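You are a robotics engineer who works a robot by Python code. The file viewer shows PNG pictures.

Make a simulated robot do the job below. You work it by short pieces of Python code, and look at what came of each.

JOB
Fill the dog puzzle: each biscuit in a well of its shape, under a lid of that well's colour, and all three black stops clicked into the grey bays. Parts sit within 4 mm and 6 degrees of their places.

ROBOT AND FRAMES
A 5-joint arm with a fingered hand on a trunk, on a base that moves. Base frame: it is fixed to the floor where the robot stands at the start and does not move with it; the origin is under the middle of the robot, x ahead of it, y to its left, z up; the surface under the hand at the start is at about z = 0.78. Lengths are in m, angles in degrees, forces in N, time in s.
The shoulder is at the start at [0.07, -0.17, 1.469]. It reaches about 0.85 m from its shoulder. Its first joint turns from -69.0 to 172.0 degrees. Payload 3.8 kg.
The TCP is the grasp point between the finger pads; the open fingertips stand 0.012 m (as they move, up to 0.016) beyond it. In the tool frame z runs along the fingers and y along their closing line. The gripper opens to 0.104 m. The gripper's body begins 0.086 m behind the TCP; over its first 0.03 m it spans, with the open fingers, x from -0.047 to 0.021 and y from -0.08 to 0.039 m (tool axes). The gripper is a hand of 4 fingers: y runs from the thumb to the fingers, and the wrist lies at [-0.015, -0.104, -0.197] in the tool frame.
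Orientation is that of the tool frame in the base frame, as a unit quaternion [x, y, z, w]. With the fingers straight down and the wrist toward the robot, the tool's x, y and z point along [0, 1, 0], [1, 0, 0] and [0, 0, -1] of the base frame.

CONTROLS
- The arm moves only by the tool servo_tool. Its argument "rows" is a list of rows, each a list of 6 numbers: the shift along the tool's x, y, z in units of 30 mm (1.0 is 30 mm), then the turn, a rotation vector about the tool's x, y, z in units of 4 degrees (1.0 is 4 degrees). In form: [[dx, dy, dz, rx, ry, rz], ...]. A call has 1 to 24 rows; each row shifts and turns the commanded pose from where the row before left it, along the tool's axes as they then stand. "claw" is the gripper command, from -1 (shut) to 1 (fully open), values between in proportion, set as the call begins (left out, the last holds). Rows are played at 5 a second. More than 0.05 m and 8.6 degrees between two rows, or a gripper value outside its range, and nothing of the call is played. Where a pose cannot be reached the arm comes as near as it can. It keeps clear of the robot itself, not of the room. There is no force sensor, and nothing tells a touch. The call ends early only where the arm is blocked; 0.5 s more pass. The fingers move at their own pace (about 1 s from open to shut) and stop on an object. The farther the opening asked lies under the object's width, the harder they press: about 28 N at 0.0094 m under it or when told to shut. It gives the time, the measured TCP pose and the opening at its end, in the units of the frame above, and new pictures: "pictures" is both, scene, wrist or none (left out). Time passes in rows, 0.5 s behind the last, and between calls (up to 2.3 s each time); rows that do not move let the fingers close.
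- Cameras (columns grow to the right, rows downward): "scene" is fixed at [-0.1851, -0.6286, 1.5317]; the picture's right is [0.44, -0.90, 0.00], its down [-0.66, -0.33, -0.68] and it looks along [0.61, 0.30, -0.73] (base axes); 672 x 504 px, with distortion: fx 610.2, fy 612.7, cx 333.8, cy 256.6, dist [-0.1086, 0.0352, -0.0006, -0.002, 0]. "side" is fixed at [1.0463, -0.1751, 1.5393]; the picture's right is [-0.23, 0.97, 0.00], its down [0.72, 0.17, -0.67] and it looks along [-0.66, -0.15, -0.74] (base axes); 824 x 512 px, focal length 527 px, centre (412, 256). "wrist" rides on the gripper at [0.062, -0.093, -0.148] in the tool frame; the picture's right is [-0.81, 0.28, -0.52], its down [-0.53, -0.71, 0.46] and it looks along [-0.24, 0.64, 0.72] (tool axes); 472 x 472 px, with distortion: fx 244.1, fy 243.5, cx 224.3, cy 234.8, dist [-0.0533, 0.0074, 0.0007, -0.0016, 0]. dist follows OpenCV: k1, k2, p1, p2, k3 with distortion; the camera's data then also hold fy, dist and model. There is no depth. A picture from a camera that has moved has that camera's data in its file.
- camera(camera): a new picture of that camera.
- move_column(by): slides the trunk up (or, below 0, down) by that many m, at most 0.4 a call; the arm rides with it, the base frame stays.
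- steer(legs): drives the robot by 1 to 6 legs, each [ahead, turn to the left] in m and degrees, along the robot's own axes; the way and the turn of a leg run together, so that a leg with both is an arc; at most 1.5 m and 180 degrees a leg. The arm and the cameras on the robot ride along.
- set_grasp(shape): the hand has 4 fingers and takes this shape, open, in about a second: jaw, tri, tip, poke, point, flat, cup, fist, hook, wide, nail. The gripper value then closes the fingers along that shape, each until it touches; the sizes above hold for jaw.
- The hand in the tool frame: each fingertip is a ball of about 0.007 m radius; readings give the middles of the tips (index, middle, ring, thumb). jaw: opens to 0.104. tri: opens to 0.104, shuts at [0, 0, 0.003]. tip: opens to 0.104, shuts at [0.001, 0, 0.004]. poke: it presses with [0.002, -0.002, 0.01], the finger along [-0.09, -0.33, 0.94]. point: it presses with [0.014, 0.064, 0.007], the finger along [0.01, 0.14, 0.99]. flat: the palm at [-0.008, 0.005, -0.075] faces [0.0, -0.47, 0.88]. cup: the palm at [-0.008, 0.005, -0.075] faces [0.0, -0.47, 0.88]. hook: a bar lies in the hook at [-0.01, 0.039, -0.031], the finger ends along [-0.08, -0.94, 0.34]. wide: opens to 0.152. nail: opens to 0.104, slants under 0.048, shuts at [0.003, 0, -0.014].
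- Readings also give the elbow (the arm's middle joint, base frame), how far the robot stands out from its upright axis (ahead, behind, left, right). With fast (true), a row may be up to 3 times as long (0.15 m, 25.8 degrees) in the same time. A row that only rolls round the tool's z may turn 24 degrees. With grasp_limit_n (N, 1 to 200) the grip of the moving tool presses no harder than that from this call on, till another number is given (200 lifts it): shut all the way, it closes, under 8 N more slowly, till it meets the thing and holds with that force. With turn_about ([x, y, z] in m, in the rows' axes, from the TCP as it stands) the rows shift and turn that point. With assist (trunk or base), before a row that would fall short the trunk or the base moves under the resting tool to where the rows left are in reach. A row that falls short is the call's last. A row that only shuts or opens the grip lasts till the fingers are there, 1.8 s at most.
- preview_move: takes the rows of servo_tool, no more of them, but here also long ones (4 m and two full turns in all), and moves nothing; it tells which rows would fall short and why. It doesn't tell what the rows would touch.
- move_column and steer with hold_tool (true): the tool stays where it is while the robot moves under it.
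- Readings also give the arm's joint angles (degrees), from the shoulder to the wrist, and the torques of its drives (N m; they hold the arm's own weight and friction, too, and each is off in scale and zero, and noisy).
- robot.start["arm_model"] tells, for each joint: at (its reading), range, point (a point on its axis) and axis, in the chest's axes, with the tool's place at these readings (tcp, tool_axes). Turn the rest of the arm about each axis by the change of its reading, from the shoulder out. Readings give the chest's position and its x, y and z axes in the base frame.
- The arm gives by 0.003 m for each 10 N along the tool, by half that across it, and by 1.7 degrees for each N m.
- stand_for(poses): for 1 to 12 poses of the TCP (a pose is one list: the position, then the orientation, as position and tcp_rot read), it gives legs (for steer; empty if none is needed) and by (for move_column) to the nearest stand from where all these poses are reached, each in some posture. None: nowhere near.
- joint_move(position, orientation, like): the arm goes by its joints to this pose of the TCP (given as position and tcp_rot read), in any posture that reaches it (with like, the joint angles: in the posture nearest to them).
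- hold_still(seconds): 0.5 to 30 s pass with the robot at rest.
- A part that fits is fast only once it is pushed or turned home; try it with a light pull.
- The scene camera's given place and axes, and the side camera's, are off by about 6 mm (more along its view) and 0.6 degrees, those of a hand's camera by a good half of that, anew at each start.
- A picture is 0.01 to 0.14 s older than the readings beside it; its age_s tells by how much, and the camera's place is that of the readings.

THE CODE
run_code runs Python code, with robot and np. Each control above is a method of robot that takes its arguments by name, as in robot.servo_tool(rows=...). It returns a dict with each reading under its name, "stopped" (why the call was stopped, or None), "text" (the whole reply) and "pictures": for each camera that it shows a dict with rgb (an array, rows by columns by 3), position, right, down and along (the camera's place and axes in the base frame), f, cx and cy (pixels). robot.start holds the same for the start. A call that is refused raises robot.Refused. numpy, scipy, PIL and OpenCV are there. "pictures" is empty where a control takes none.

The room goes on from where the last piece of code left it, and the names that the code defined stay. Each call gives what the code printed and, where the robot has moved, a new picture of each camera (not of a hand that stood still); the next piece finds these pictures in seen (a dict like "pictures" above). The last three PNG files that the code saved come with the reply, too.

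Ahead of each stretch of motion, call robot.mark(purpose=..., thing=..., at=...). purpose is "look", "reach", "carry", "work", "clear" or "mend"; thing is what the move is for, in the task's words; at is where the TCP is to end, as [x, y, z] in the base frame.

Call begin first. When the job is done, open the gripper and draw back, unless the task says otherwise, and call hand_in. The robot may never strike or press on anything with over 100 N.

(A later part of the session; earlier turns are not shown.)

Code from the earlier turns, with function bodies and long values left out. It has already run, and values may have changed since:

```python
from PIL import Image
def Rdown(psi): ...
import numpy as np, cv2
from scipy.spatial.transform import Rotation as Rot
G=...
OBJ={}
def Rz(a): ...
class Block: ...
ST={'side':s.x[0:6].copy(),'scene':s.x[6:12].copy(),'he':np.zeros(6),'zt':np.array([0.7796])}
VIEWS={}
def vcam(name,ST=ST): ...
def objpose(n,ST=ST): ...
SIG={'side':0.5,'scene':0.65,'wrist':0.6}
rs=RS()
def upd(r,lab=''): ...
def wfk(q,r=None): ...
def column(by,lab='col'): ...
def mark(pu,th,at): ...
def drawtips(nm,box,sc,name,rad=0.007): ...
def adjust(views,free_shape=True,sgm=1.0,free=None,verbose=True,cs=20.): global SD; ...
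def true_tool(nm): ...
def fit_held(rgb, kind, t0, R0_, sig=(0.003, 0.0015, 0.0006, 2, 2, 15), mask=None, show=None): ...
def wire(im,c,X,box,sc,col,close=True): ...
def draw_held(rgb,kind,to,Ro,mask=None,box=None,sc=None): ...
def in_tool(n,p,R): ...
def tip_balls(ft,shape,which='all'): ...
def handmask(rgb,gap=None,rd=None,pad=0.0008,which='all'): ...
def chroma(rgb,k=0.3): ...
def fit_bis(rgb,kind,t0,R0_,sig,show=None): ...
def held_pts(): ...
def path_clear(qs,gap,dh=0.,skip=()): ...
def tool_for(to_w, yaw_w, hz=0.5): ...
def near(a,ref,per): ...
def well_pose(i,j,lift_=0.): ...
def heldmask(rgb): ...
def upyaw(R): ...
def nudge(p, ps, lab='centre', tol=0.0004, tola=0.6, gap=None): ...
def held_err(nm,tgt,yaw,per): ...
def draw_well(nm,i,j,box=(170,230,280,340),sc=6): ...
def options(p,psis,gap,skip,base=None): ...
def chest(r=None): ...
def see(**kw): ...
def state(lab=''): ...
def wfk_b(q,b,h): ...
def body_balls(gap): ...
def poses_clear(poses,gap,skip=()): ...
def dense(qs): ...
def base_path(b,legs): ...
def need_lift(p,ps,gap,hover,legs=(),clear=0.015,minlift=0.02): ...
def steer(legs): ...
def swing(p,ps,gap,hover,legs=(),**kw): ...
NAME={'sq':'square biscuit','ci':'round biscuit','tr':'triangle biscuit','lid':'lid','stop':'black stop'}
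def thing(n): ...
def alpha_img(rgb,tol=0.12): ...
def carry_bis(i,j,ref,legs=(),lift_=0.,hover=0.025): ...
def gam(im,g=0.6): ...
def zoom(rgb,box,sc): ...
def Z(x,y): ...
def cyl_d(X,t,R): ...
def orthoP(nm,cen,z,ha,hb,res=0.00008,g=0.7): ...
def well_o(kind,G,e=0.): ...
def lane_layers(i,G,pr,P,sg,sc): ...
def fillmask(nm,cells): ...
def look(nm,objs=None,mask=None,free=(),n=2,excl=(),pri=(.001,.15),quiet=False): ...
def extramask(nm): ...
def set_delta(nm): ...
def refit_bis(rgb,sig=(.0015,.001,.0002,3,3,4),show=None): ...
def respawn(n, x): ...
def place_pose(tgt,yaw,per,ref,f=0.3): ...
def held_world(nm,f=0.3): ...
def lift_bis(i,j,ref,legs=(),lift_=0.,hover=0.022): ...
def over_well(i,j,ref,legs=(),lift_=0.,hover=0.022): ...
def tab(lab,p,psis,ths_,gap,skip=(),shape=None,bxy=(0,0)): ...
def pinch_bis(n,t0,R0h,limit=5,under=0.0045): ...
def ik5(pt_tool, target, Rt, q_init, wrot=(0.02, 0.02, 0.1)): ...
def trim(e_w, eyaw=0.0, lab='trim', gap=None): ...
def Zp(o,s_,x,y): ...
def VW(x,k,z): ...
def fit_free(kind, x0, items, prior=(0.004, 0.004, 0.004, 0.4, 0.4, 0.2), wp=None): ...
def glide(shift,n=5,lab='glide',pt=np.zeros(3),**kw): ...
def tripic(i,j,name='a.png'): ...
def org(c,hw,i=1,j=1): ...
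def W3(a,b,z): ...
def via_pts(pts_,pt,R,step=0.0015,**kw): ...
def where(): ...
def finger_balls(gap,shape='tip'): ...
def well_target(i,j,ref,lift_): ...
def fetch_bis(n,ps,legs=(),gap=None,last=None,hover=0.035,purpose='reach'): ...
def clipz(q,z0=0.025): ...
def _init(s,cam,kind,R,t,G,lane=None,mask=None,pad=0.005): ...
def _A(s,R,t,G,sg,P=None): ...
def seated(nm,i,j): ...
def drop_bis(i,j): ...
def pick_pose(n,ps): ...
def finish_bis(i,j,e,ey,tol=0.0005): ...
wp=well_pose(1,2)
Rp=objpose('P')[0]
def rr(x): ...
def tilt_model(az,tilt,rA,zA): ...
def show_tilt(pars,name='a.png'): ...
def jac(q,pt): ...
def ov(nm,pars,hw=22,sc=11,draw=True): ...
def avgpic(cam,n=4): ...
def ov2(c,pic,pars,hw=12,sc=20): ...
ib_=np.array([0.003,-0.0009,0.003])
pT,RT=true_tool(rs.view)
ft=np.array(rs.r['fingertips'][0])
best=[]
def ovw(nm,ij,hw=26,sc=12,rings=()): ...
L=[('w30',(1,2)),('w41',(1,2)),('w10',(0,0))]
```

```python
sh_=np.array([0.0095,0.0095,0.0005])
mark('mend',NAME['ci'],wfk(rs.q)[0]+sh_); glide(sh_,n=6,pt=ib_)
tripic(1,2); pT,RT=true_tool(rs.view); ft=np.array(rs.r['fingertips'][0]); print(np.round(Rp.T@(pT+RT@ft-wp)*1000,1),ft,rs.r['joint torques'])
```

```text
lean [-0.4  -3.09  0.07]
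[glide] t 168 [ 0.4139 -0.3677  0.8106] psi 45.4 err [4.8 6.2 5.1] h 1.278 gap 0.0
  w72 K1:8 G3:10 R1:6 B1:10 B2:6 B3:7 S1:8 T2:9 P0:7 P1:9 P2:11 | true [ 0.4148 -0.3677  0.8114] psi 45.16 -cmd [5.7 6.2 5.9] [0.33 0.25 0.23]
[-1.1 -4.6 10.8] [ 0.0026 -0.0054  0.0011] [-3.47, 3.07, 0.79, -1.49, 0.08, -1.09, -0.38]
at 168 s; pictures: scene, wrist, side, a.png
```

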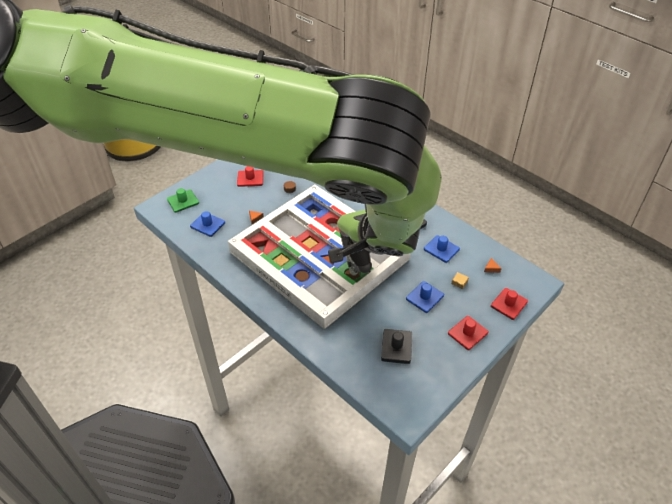

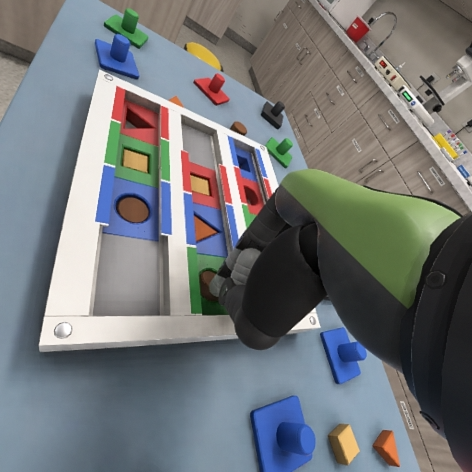

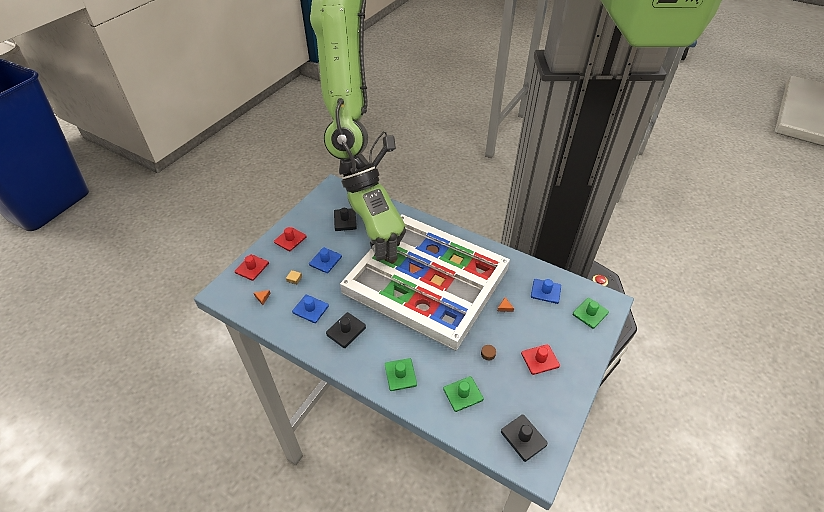

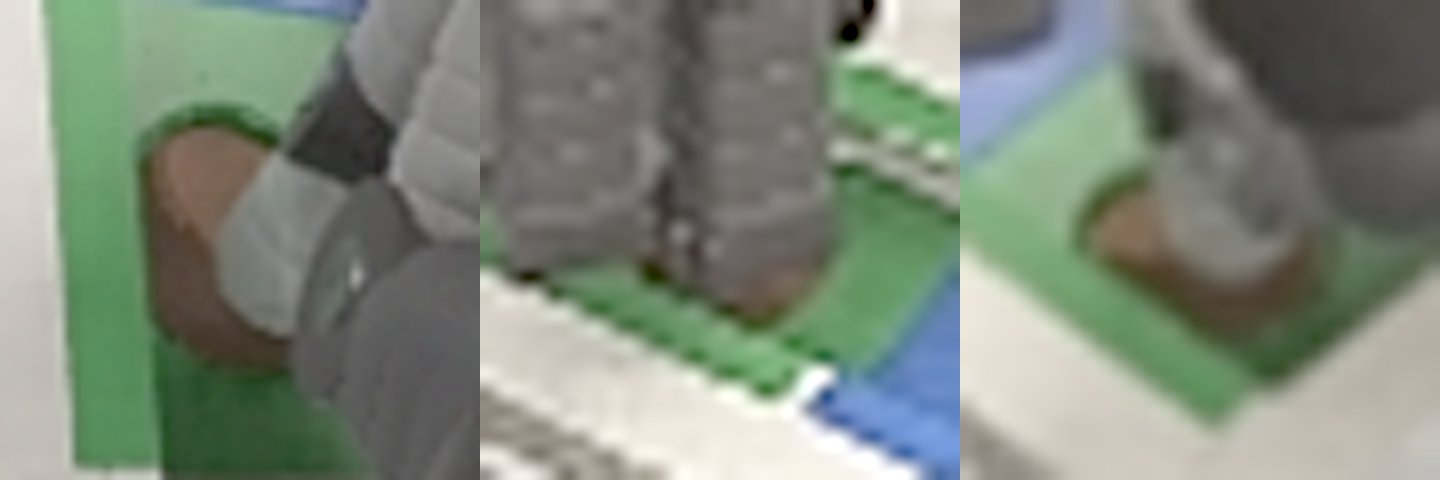

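```python
def rect_w(nm,z=0.,hw=20,sc=12):
    c=vcam(nm); g=(np.arange(2*hw*sc)+0.5)/sc-hw; A_,B_=np.meshgrid(g,-g)
    uv=c.proj(wp+np.c_[A_.ravel(),B_.ravel(),0*A_.ravel()+z]@Rp.T/1000).reshape(A_.shape+(2,)).astype(np.float32)
    im=cv2.remap(VIEWS[nm]['cam'].rgb,uv[...,0],uv[...,1],cv2.INTER_CUBIC); im=np.ascontiguousarray(np.clip((im.astype(float)-25)*2.0,0,255).astype(np.uint8))
    for r,col in ((12.8,(255,0,255)),(14,(255,255,0))):
        for a in np.linspace(0,2*np.pi,36,endpoint=False): cv2.circle(im,(int((hw+r*np.cos(a))*sc),int((hw-r*np.sin(a))*sc)),1,col,-1)
    cv2.putText(im,nm,(5,25),0,0.8,(255,255,255),2); return im
Image.fromarray(np.vstack([np.hstack([rect_w(n) for n in row]) for row in (('w55','w62','w64','w65'),('w66','w67','w68','w69'),('w70','w71','w72','w41'))])).save('a.png')
print([ (n,np.round(Rp.T@(vcam(n).p-wp)*1000)) for n in ('w55','w64','w69','w72')])
```

```text
[('w55', array([-89., -50., 170.])), ('w64', array([-101.,  -57.,  178.])), ('w69', array([-99., -71., 160.])), ('w72', array([-99., -56., 154.]))]
at 168 s; pictures: a.png
```

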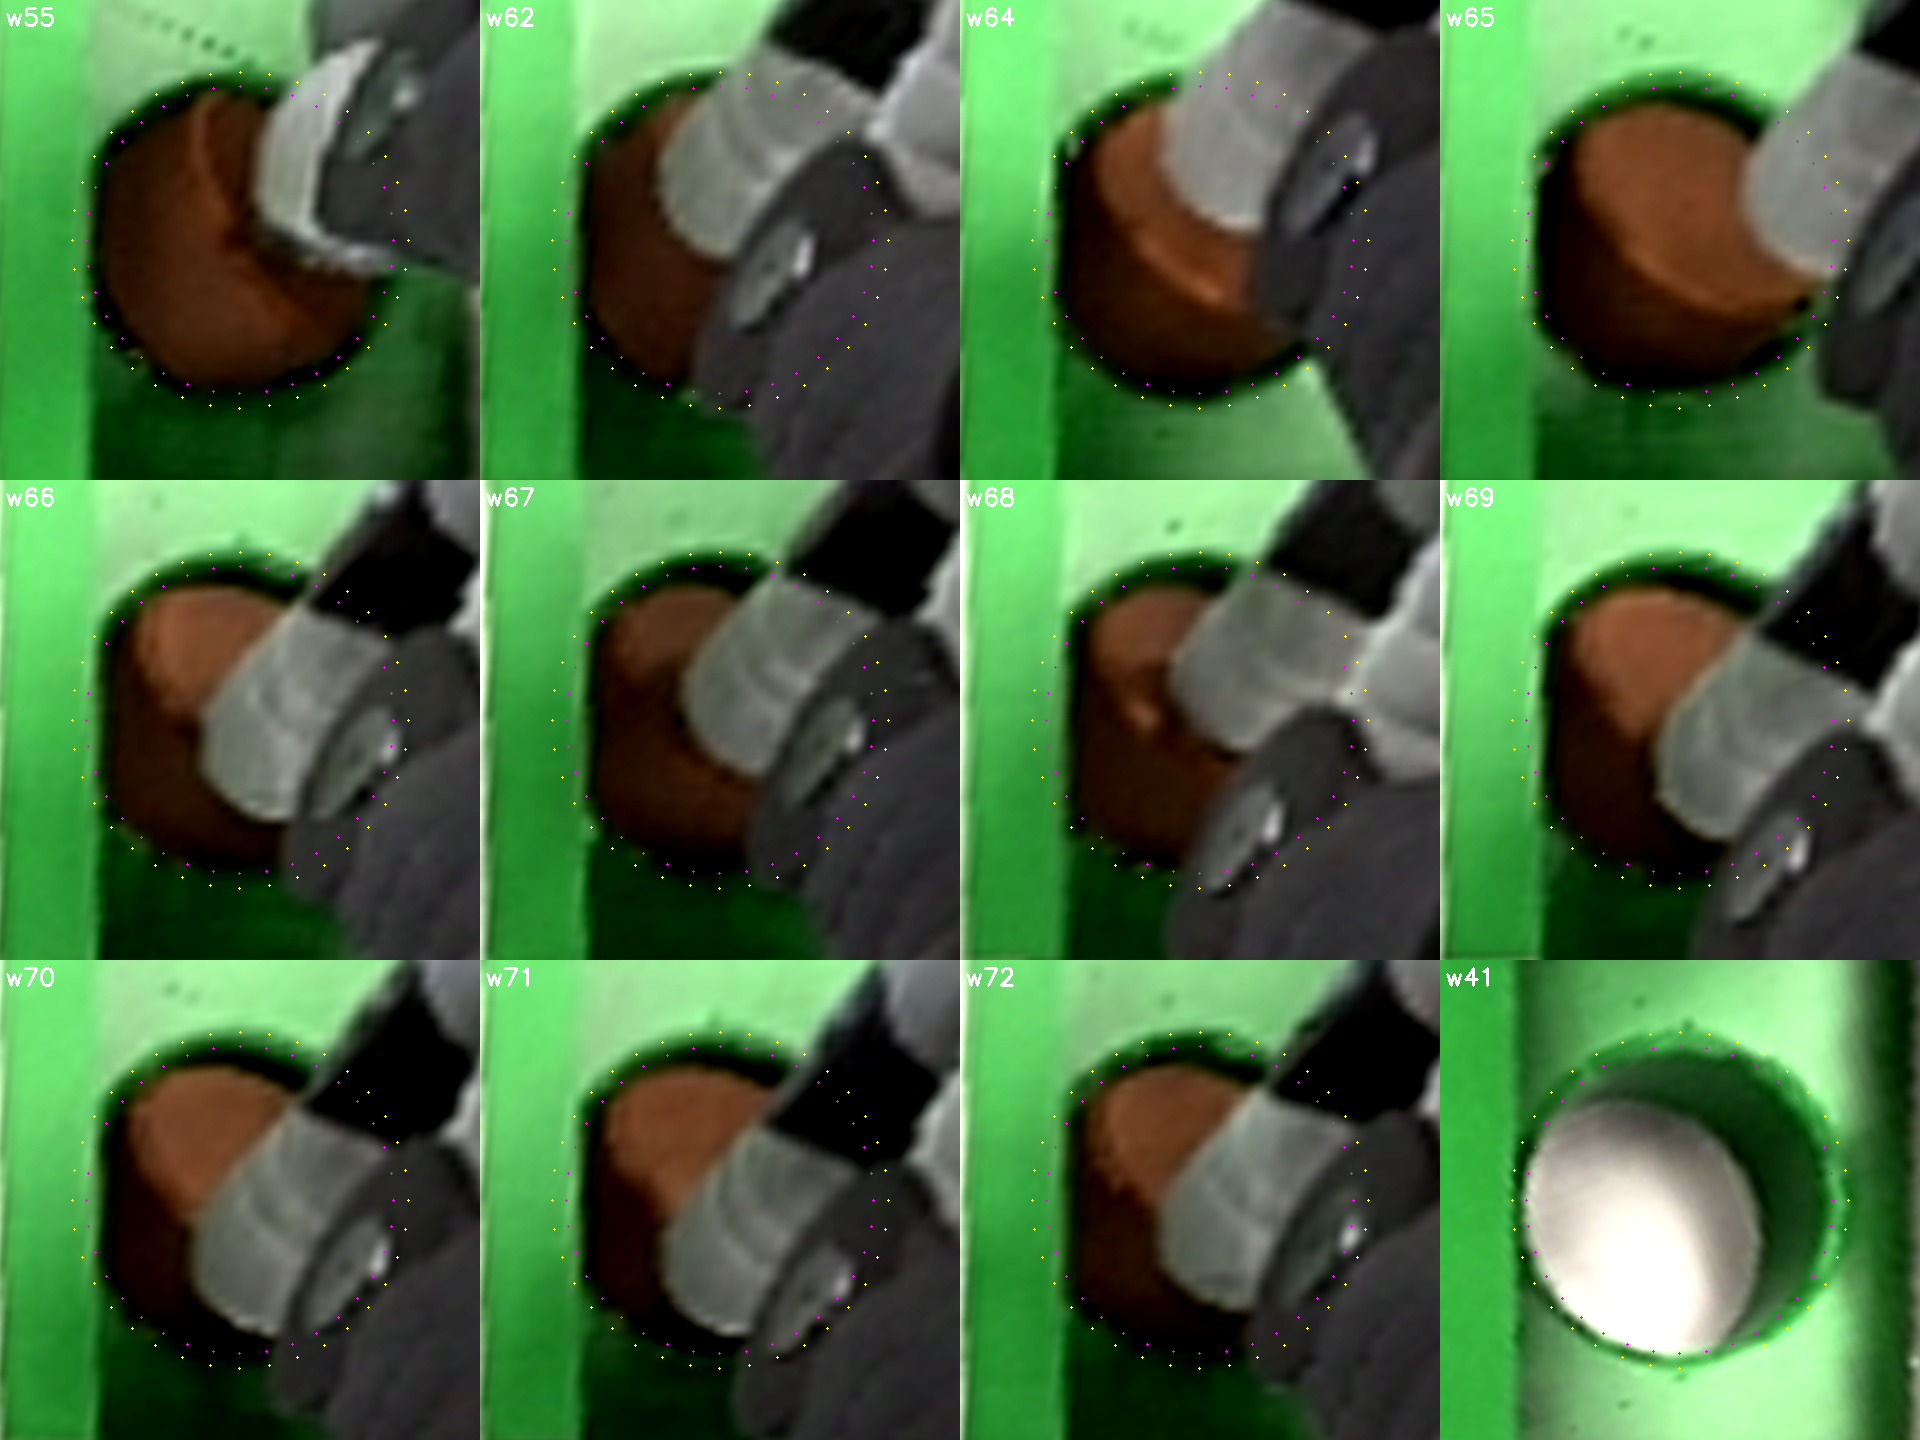

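```python
d_=np.array([np.cos(np.radians(246)),np.sin(np.radians(246))]); rs.dp=np.array([0.0021,0.0023,0.0008]); dp_free=rs.dp.copy()
p_,R_=wfk(rs.q); print('commanded ball',np.round(Rp.T@(p_+R_@ib_+rs.dp-wp)*1000,1))
mark('mend',NAME['ci'],W3(*(d_*8.5),9))
via_pts([W3(*(d_*6.5),10.5),W3(*(d_*10.5),11.0)],ib_,Rdown(45),step=0.002)
see(); pT,RT=true_tool(rs.view); ft=np.array(rs.r['fingertips'][0]); x_=Rp.T@(pT+RT@ft-wp)*1000; print(np.round(x_,1),ft,rs.r['joint torques'],'r',x_[:2]@d_)
if 7<x_[:2]@d_<10.2:
    rs.dp=dp_free.copy(); via_pts([W3(*(d_*17.5),-1.2)],ib_,Rdown(45),step=0.0015)
    tripic(1,2); pT,RT=true_tool(rs.view); ft=np.array(rs.r['fingertips'][0]); print(np.round(Rp.T@(pT+RT@ft-wp)*1000,1),ft,rs.r['joint torques'])
```

```text
commanded ball [-1.6 -5.2  3.8]
8 lean [-0.27  3.6  -0.07]
[path] t 170 [ 0.409  -0.3741  0.814 ] psi 45.4 err [3.3 3.1 1.7] h 1.278 gap 0.0
  w73 K1:9 G3:10 R1:7 B1:10 B3:7 S1:8 P0:7 P1:8 P2:11 | true [ 0.409  -0.3744  0.8128] psi 45.29 -cmd [3.3 2.9 0.5] [ 0.23 -0.29  0.2 ]
[ 1.9 -3.3  8.9] [0.0008 0.0059 0.0047] [2.83, 5.28, 0.75, -0.72, 0.09, 0.26, -0.02] r 2.2268161346139
at 170 s; pictures: scene, wrist, side
```

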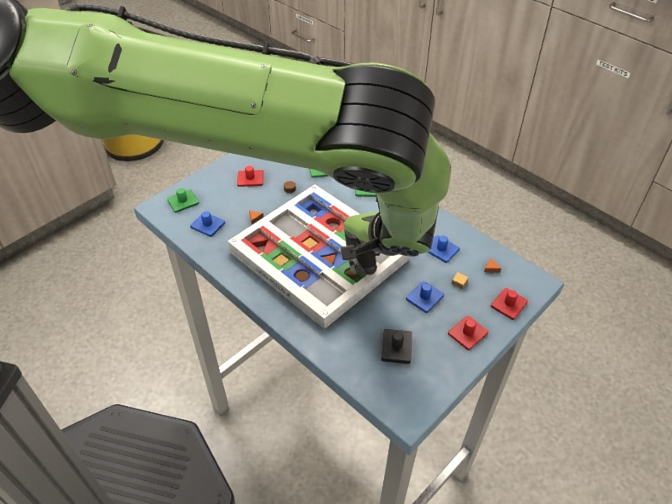

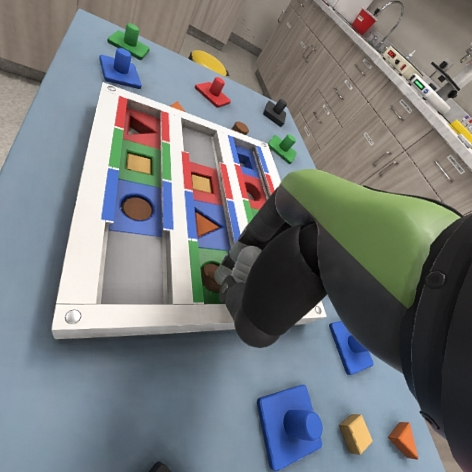

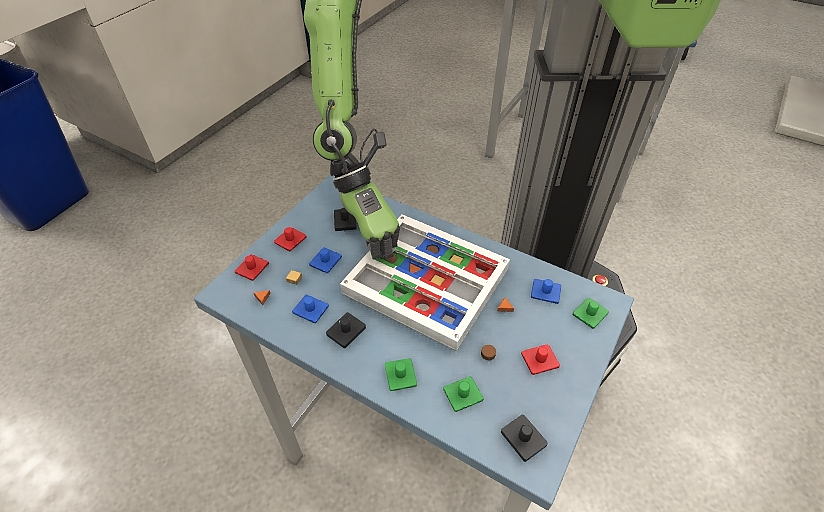

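```python
tripic(1,2)
Image.fromarray(np.hstack([rect_w(n) for n in ('w65','w72',rs.view)])).save('b.png')
drawtips(rs.view,(170,230,290,330),7,'c.png')
```

```text
w74 K1:8 G3:9 R1:6 B1:10 B3:7 S1:8 P0:7 P1:8 P2:10 | true [ 0.409  -0.3744  0.8128] psi 45.29 -cmd [3.3 2.9 0.5] [ 0.23 -0.28  0.2 ]
at 170 s; pictures: a.png, b.png, c.png
```

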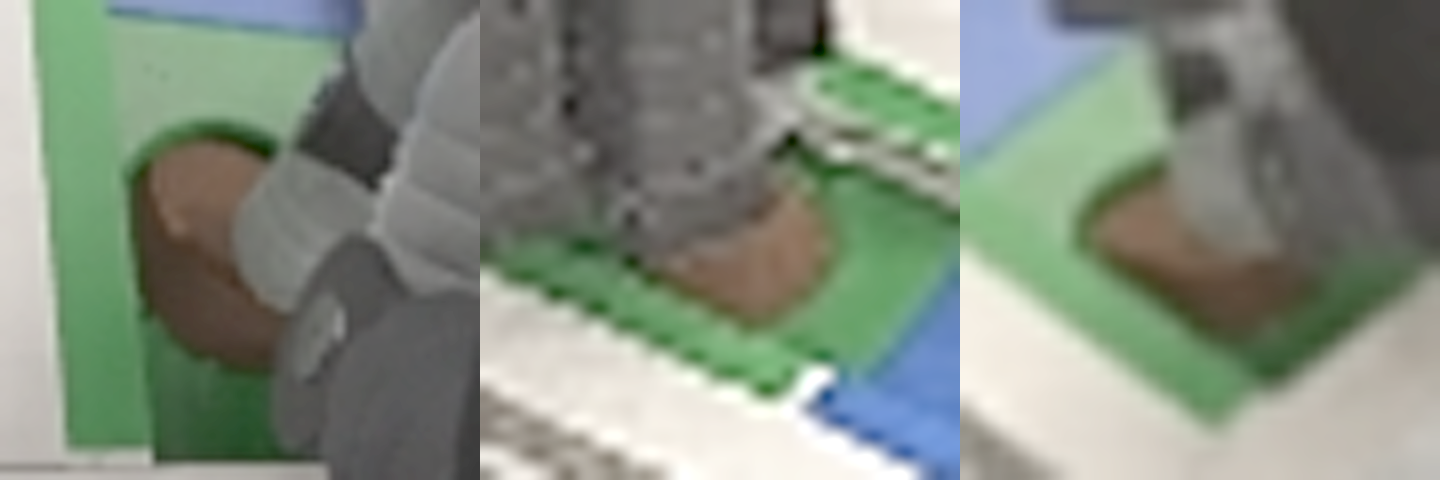

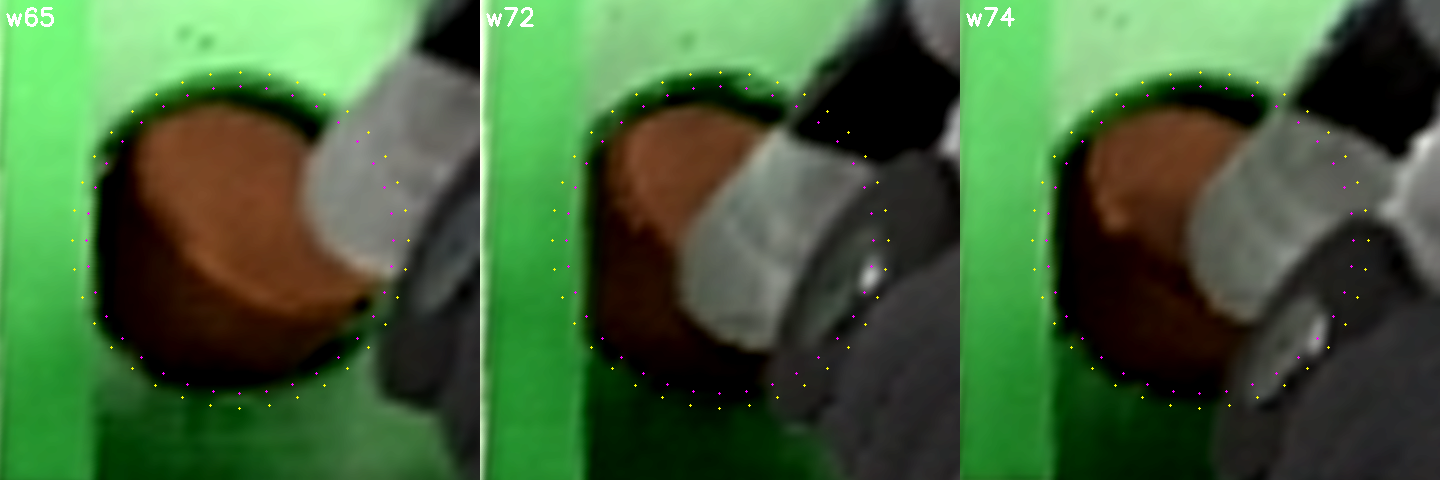

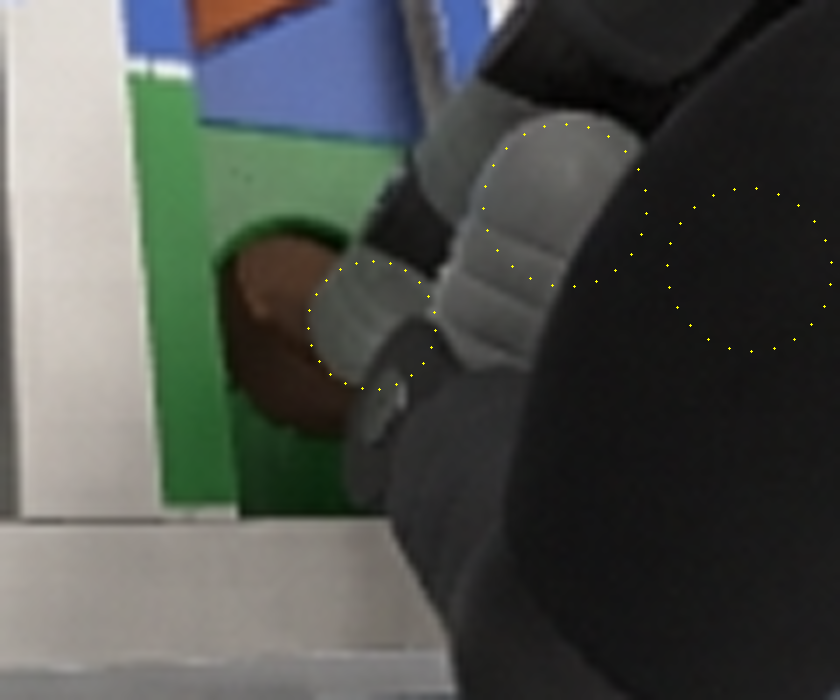

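```python
rs.dp=dp_free.copy(); mark('mend',NAME['ci'],W3(*(d_*8.0),9))
via_pts([W3(*(d_*8.5),15.0),W3(*(d_*8.3),14.5),W3(*(d_*8.3),10.3)],ib_,Rdown(45),step=0.002)
see(); pT,RT=true_tool(rs.view); ft=np.array(rs.r['fingertips'][0]); x_=Rp.T@(pT+RT@ft-wp)*1000; print(np.round(x_,1),ft,rs.r['joint torques'],'r',x_[:2]@d_)
if 6<x_[:2]@d_<10.2:
    rs.dp=dp_free.copy(); via_pts([W3(*(d_*17.5),-1.2)],ib_,Rdown(45),step=0.0015)
    tripic(1,2); pT,RT=true_tool(rs.view); ft=np.array(rs.r['fingertips'][0]); print(np.round(Rp.T@(pT+RT@ft-wp)*1000,1),ft,rs.r['joint torques'])
```

```text
8 lean [-0.16  2.89 -0.06]
[path] t 172 [ 0.4099 -0.3733  0.8129] psi 45.3 err [3.1 2.4 1.2] h 1.278 gap 0.0
  w75 K1:8 G3:10 R1:7 B1:10 B3:7 S1:8 P0:7 P1:8 P2:11 | true [ 0.4102 -0.373   0.8135] psi 45.15 -cmd [3.4 2.7 1.8] [0.22 0.11 0.09]
[-2.6 -6.5 11.1] [ 0.0034 -0.0008  0.0032] [0.58, 5.13, 0.73, -0.12, 0.11, -0.07, -0.14] r 7.033691928230742
11 lean [-0.11 -1.13  0.02]
[path] t 174 [ 0.4075 -0.376   0.805 ] psi 45.4 err [7.1 6.6 4.6] h 1.278 gap 0.0
  w76 K1:8 G3:10 R1:7 B2:6 B3:7 S1:8 T2:9 P0:8 P1:9 P2:10 | true [ 0.4071 -0.3757  0.8064] psi 45.40 -cmd [6.7 6.9 6. ] [0.75 0.06 0.44]
[ -3.4 -10.5   3.9] [ 0.0022 -0.0006  0.0031] [-5.04, 2.34, 0.74, -1.76, 0.06, -1.4, -0.43]
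at 174 s; pictures: scene, wrist, side, a.png
```

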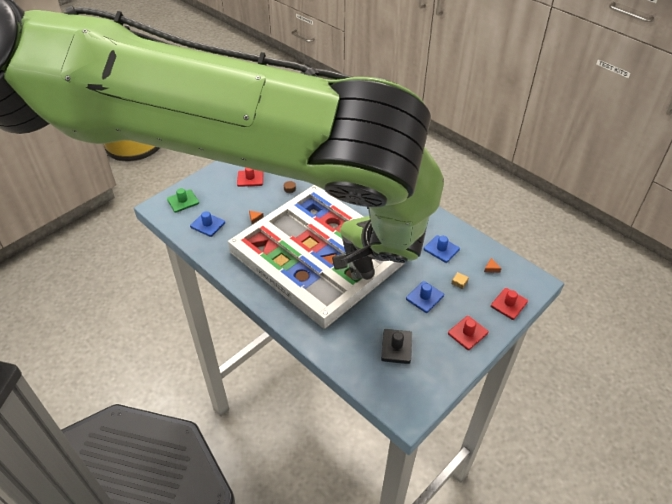

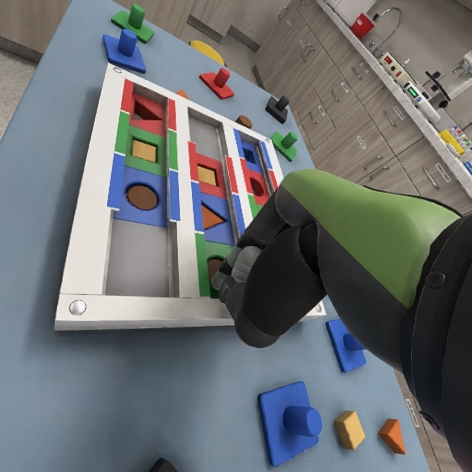

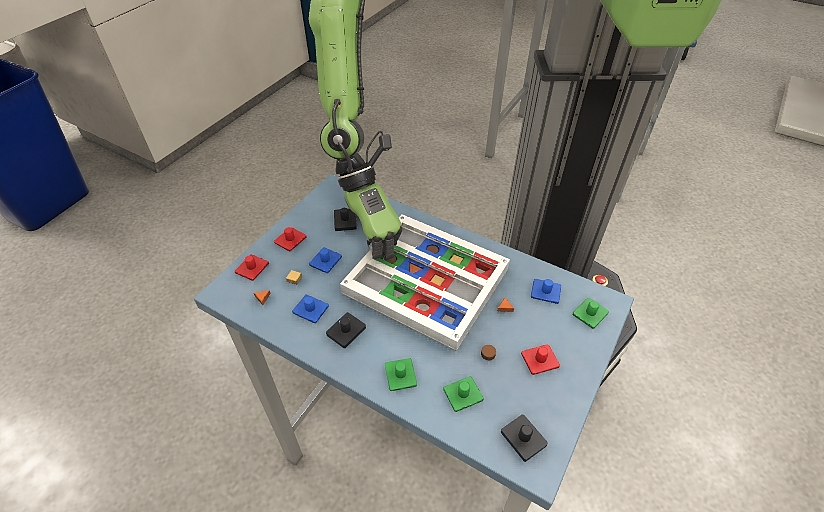

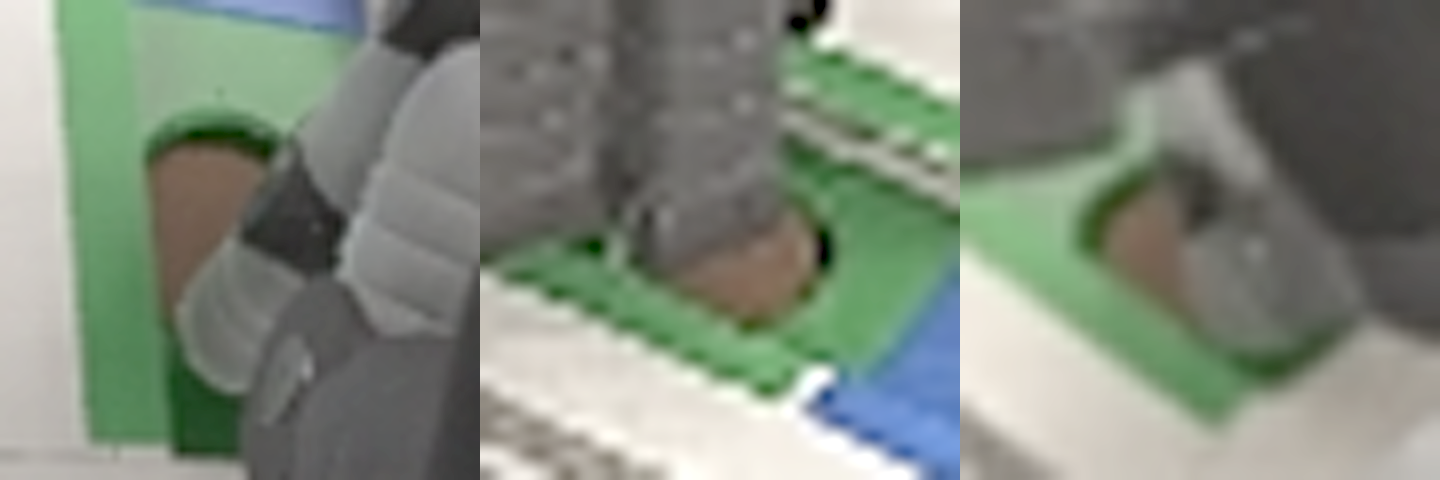

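```python
rs.dp=dp_free.copy(); rs.dp0=dp_free.copy()
```

```text
at 174 s; pictures: none, as the robot has not moved
```

```python
def z6(rgb,box=(190,250,260,320),sc=7): return gam(cv2.resize(rgb[box[1]:box[3],box[0]:box[2]],None,fx=sc,fy=sc,interpolation=cv2.INTER_CUBIC),0.7)
Image.fromarray(np.vstack([np.hstack([z6(rs.rgb_g),z6(rs.rgb_l),z6(VIEWS['w49']['cam'].rgb)]),np.hstack([z6(VIEWS[n]['cam'].rgb) for n in ('w50','w51','w52')])])).save('a.png')
for n in ('w47','w48','w49','w50','w51','w52'): 
    rd=VIEWS[n]['rd']; print(n,rd['t'],rd['finger_gap'],rd['fingertips'][0],rd['fingertips'][3],np.round(true_tool(n)[0],4))
for lab,q,r in rs.log:
    if r.get('shape')=='tip' and 0.015<r['finger_gap']<0.034: print(lab,r['t'],r['finger_gap'],r['fingertips'][0],r['fingertips'][3])
```

```text
w47 123.1 0.0319 [0.0008, 0.0221, 0.0043] [0.0, -0.0239, 0.003] [ 0.5421 -0.6192  0.7939]
w48 124.0 0.0334 [-0.0004, 0.0236, 0.0037] [0.0, -0.0239, 0.003] [ 0.5423 -0.6191  0.7938]
w49 130.2 0.0219 [0.0006, 0.0159, 0.0025] [0.0001, -0.0192, 0.0031] [ 0.4109 -0.365   0.84  ]
w50 131.0 0.0222 [0.0009, 0.0157, 0.0043] [0.0006, -0.0177, 0.0023] [ 0.4115 -0.3651  0.8179]
w51 131.3 0.022 [0.0009, 0.0157, 0.0043] [0.0006, -0.0177, 0.0023] [ 0.411  -0.3651  0.8183]
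w52 132.4 0.0275 [0.0005, 0.0198, 0.0039] [-0.0001, -0.0206, 0.0031] [ 0.4111 -0.3654  0.818 ]
over S3 2.8 0.0323 [0.0003, 0.0222, 0.0036] [0.0, -0.0241, 0.0029]
col 4.3 0.0339 [-0.0002, 0.0245, 0.0042] [0.0004, -0.0254, 0.0032]
centre 5.0 0.0339 [-0.0002, 0.0245, 0.0042] [0.0004, -0.0254, 0.0032]
col 6.2 0.0339 [-0.0002, 0.0245, 0.0042] [0.0004, -0.0254, 0.0032]
col 6.9 0.0339 [-0.0002, 0.0245, 0.0042] [0.0004, -0.0254, 0.0032]
grip 8.2 0.0168 [0.0007, 0.0129, 0.004] [0.0004, -0.0177, 0.0034]
col 9.3 0.0154 [-0.0003, 0.013, 0.0045] [0.0004, -0.0177, 0.0034]
over well 12.9 0.0183 [0.0012, 0.0136, 0.0037] [0.0012, -0.0195, 0.0034]
col 15.9 0.0175 [-0.0001, 0.0143, 0.0041] [0.0012, -0.0195, 0.0034]
centre 16.6 0.0165 [-0.0001, 0.0143, 0.0041] [-0.0006, -0.0187, 0.0031]
col 17.6 0.0182 [-0.0001, 0.0143, 0.0041] [-0.0006, -0.0187, 0.0031]
grip 18.9 0.0272 [-0.0001, 0.0182, 0.004] [0.0002, -0.0243, 0.0032]
col 21.8 0.0296 [0.0004, 0.0212, 0.0042] [-0.0003, -0.022, 0.003]
grip 28.5 0.0208 [0.0001, 0.0168, 0.0039] [-0.0006, -0.0165, 0.0031]
col 29.6 0.0215 [0.0011, 0.0171, 0.0042] [-0.0006, -0.0165, 0.0031]
swing 32.7 0.0198 [-0.0005, 0.0176, 0.0034] [0.0001, -0.0175, 0.0026]
col 34.4 0.0205 [0.0014, 0.0164, 0.004] [0.0001, -0.0171, 0.0025]
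centre 35.1 0.0211 [-0.0004, 0.0168, 0.0044] [0.0001, -0.0171, 0.0025]
col 36.1 0.02 [-0.0004, 0.0168, 0.0044] [0.0001, -0.0171, 0.0025]
grip 37.4 0.0314 [0.0004, 0.0215, 0.003] [-0.0002, -0.0223, 0.0028]
col 38.4 0.0289 [-0.0003, 0.0217, 0.0042] [-0.0003, -0.0235, 0.0034]
grip 47.9 0.0153 [0.0011, 0.0123, 0.0048] [-0.0001, -0.0135, 0.0031]
swing 51.8 0.0324 [-0.0007, 0.0236, 0.004] [0.0007, -0.025, 0.0041]
col 52.9 0.0331 [0.0003, 0.0233, 0.005] [0.0007, -0.025, 0.0041]
grip 53.6 0.0237 [-0.0001, 0.0201, 0.0046] [-0.0002, -0.0189, 0.0027]
col 54.6 0.019 [-0.0002, 0.0169, 0.0035] [0.0002, -0.0171, 0.0033]
swing 102.1 0.0286 [-0.0002, 0.0226, 0.0043] [0.0002, -0.0237, 0.0024]
col 103.2 0.0296 [-0.0002, 0.0226, 0.0043] [0.0002, -0.0237, 0.0024]
grip 103.9 0.0201 [0.0001, 0.0186, 0.0047] [-0.0001, -0.0156, 0.0024]
col 105.2 0.0184 [0.0016, 0.0163, 0.0039] [0.0015, -0.0163, 0.0034]
steer 107.0 0.0173 [-0.0001, 0.0161, 0.0038] [0.0015, -0.0163, 0.0034]
swing 111.6 0.0167 [-0.0001, 0.0161, 0.0038] [0.0015, -0.0163, 0.0034]
col 113.2 0.0177 [-0.0001, 0.0161, 0.0038] [0.0015, -0.0163, 0.0034]
centre 113.9 0.0188 [-0.0001, 0.0161, 0.0038] [0.0003, -0.0164, 0.0028]
col 114.9 0.0186 [-0.0001, 0.0161, 0.0038] [0.0003, -0.0164, 0.0028]
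grip 116.0 0.0254 [-0.0008, 0.02, 0.0039] [-0.0002, -0.0196, 0.0026]
col 117.1 0.0257 [-0.0008, 0.02, 0.0039] [-0.0002, -0.0196, 0.0026]
swing 120.5 0.0315 [0.0002, 0.0227, 0.0038] [0.0, -0.0239, 0.003]
col 122.0 0.0315 [0.0002, 0.0227, 0.0038] [0.0, -0.0239, 0.003]
col 123.1 0.0319 [0.0008, 0.0221, 0.0043] [0.0, -0.0239, 0.003]
col 124.0 0.0334 [-0.0004, 0.0236, 0.0037] [0.0, -0.0239, 0.003]
grip 124.7 0.0258 [0.0011, 0.0157, 0.0031] [0.0005, -0.0191, 0.0012]
col 127.3 0.0232 [0.0009, 0.0165, 0.0026] [0.0002, -0.018, 0.0031]
swing 130.2 0.0219 [0.0006, 0.0159, 0.0025] [0.0001, -0.0192, 0.0031]
col 131.0 0.0222 [0.0009, 0.0157, 0.0043] [0.0006, -0.0177, 0.0023]
trim 131.3 0.022 [0.0009, 0.0157, 0.0043] [0.0006, -0.0177, 0.0023]
grip 132.4 0.0275 [0.0005, 0.0198, 0.0039] [-0.0001, -0.0206, 0.0031]
at 174 s; pictures: a.png
```

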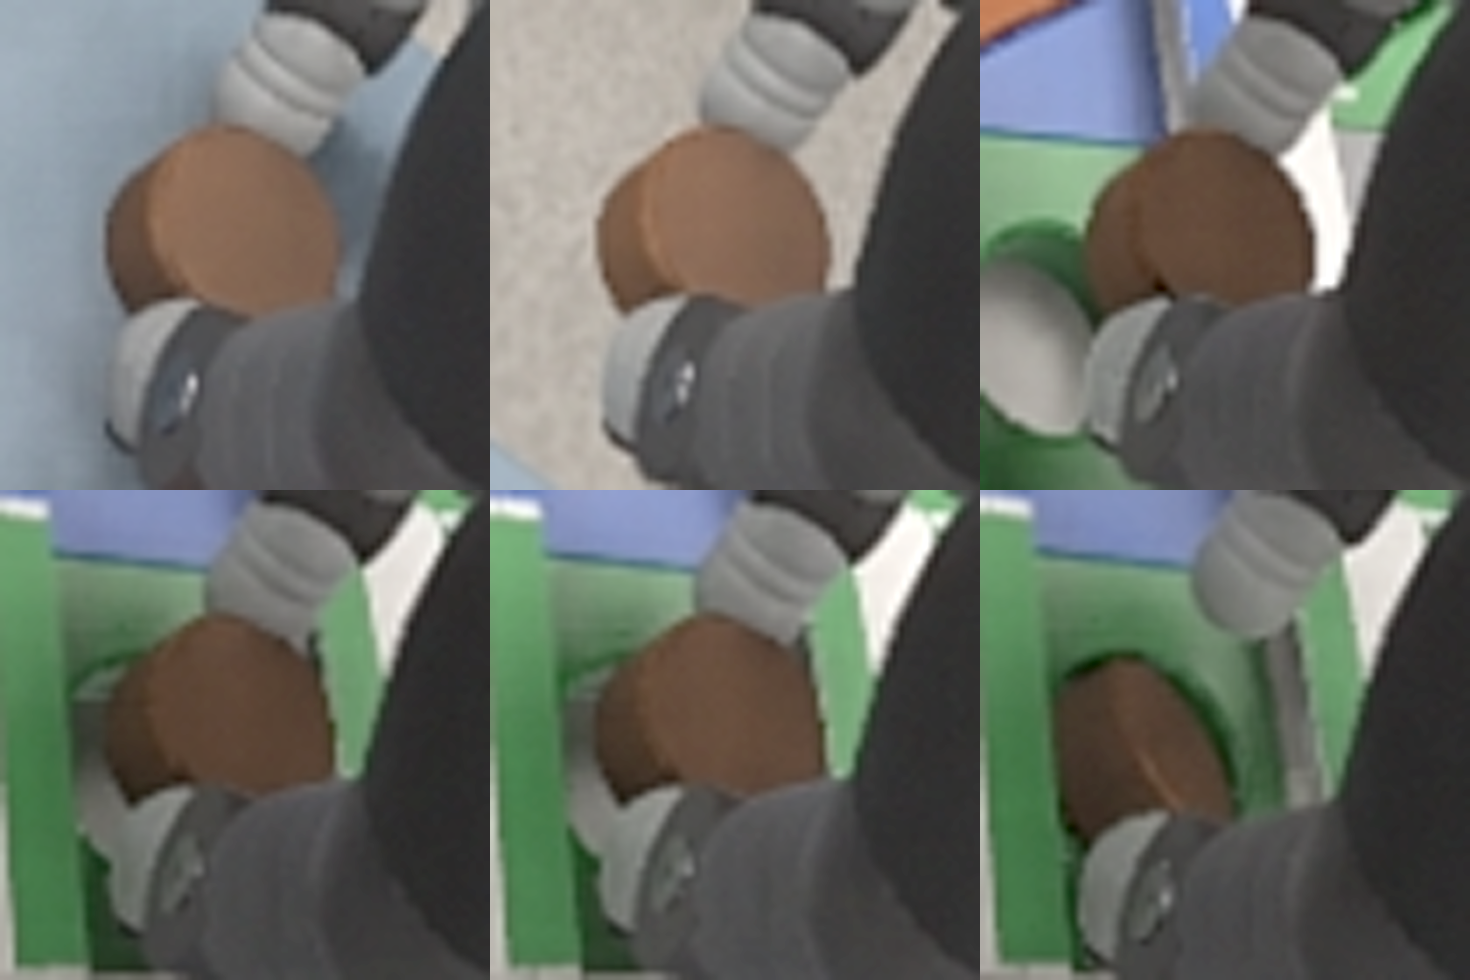

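```python
def fit3(on,views,lanes=(None,),fixz=False,it=(2,1.4,1,1,1)):
    x=np.zeros(4); kind=OBJ[on]['kind']; sg=np.array([.003,.003,1e-6 if fixz else .003,.1 if kind not in('ci',) else 1e-5])
    def RC(vn,x):
        Ro,to=objpose(on); c=vcam(vn); return c.R.T@Rz(x[3])@Ro,c.R.T@(to+x[:3]-c.p)
    for sgm in it:
        H=np.diag(1/sg**2); g=-x/sg**2; k=0
        for vn in views:
            v=VIEWS[vn]; R,t=RC(vn,x); D=[]
            for j in range(4): d=np.zeros(4); d[j]=1e-6; R2,t2=RC(vn,x+d); D.append(np.r_[t2-t,Rot.from_matrix(R2@R.T).as_rotvec()]/1e-6)
            D=np.array(D).T
            for lane in lanes:
                b=Block(v['cam'],kind,R,t,G,lane,v['mask'])
                if not b.ok or b.frac<(0.15 if kind=='puz' else 0.5): continue
                Hl,gl=b.lin(R,t,G,SIG[v['typ']]*sgm,(),20); H=H+D.T@Hl@D; g=g+D.T@gl; k+=1
        x=x+np.linalg.solve(H,g)
    return np.round(x[:3]*1000,2),np.round(np.sqrt(np.diag(np.linalg.inv(H)))[:3]*1000,2),k
import time; t0_=time.time()
for on in ['S1','S2','S3','C1','C2','C3','T1','T2','B2','B3','R3','K3']:
    wv=[n for n,v in VIEWS.items() if v['typ']=='wrist' and n!='tmp' and v['objs'] and on in v['objs'] and np.linalg.norm(vcam(n).p-objpose(on)[1])<0.30][:14]
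    print(on,'wrist',*fit3(on,wv),'| side',fit3(on,['side0'],fixz=True)[0][:2],'scene',fit3(on,['scene0'],fixz=True)[0][:2],'| all',*fit3(on,wv[-2:]+['side0','scene0']))
print(time.time()-t0_)
```

```text
S1 wrist [ 0.18  0.06 -0.34] [0.03 0.03 0.04] 14 | side [ 0.87 -0.03] scene [-0.   -0.24] | all [ 0.61 -0.28 -0.79] [0.12 0.09 0.11] 4
S2 wrist [ 0.32  0.05 -0.51] [0.05 0.04 0.06] 10 | side [0.42 0.23] scene [-0.71  0.14] | all [ 0.41  0.24 -0.59] [0.07 0.1  0.16] 4
S3 wrist [-0.08 -0.18  0.05] [0.15 0.11 0.27] 4 | side [ 0.3  -0.17] scene [-0.87 -0.38] | all [-0.04 -0.51 -0.22] [0.12 0.09 0.19] 4
C1 wrist [0. 0. 0.] [3. 3. 3.] 0 | side [ 0.48 -0.01] scene [-0.12  0.17] | all [ 0.22  0.15 -0.23] [0.2  0.17 0.25] 2
C2 wrist [-0.33  0.36  0.57] [0.15 0.13 0.29] 3 | side [-0.05  0.32] scene [ 0.2  -0.25] | all [ 0.04  0.14 -0.07] [0.1  0.09 0.18] 4
C3 wrist [ 0.18 -0.09 -0.43] [0.24 0.09 0.38] 2 | side [ 0.01 -0.24] scene [-0.54 -0.41] | all [ 0.01 -0.13 -0.27] [0.13 0.07 0.2 ] 4
T1 wrist [0. 0. 0.] [3. 3. 3.] 0 | side [0.4  0.15] scene [-0.85 -0.47] | all [-0.24  0.14 -0.85] [0.22 0.19 0.26] 2
T2 wrist [ 0.58 -0.12 -1.08] [0.13 0.07 0.25] 3 | side [0.27 0.29] scene [-0.13 -0.38] | all [ 0.29 -0.03 -0.47] [0.1  0.06 0.18] 4
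B2 wrist [ 1.16  0.88 -1.04] [0.12 0.1  0.23] 1 | side [-0.11 -0.23] scene [0.73 0.06] | all [ 0.23 -0.02  0.58] [0.19 0.16 0.23] 2
B3 wrist [ 0.17 -0.21 -0.45] [0.04 0.03 0.04] 14 | side [-0.09 -0.29] scene [0.2  0.03] | all [ 0.02 -0.24 -0.41] [0.07 0.06 0.1 ] 4
R3 wrist [ 1.59 -1.04 -1.68] [0.11 0.09 0.11] 3 | side [-0.21 -0.03] scene [ 0.13 -0.02] | all [ 1.07 -0.63 -1.19] [0.11 0.09 0.12] 4
K3 wrist [-0.35  0.05  0.79] [0.04 0.03 0.05] 11 | side [-0.53 -0.57] scene [-0.42  0.05] | all [-0.32  0.01  0.17] [0.1  0.1  0.12] 4
31.25694704055786
at 174 s; pictures: none, as the robot has not moved
```

```python
import copy
def tryfit(views,shape,free=(),it=(1.5,1,1,1)):
    G_=dict(G); S_={k:v.copy() for k,v in ST.items()}; ob={n:VIEWS[n]['objs'] for n in views}
    for n in views: VIEWS[n]['objs']=['P']
    for s_ in it: adjust(views,shape,s_,free=list(free),verbose=False)
    print(views,{k:(round((G[k]-G_[k])*1000,2),round(float(SD['G'+k][0])*1000,2)) for k in shape},{k:np.round((ST[k]-S_[k])*1000,2) for k in free})
    G.update(G_); ST.update(S_)
    for n in views: VIEWS[n]['objs']=ob[n]
tryfit(['side0'],['top','dF']); tryfit(['scene0'],['top','dF']); tryfit(['side0','scene0'],['top','dF'],['P'])
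for vs in (['w49'],['w50'],['w41'],['w30'],['w15']): tryfit(vs,['top','dF'])
print(fit3('P',['side0','scene0'],(0,1,2))); print(fit3('P',['w49','w50','side0'],(0,1,2)))
```

```text
['side0'] {'top': (-1.08, 0.15), 'dF': (-0.37, 0.06)} {}
['scene0'] {'top': (-0.15, 0.11), 'dF': (0.11, 0.06)} {}
['side0', 'scene0'] {'top': (-0.65, 0.09), 'dF': (-0.13, 0.04)} {'P': array([0.3 , 0.36, 0.27])}
['w49'] {'top': (0.2, 0.04), 'dF': (0.12, 0.03)} {}
['w50'] {'top': (0.21, 0.04), 'dF': (0.19, 0.03)} {}
['w41'] {'top': (0.06, 0.04), 'dF': (0.26, 0.03)} {}
['w30'] {'top': (0.21, 0.03), 'dF': (0.31, 0.03)} {}
['w15'] {'top': (0.67, 0.05), 'dF': (-0.29, 0.02)} {}
(array([0.25, 0.3 , 0.07]), array([0.11, 0.09, 0.12]), 6)
(array([0.05, 0.05, 0.25]), array([0.04, 0.04, 0.04]), 9)
at 174 s; pictures: none, as the robot has not moved
```

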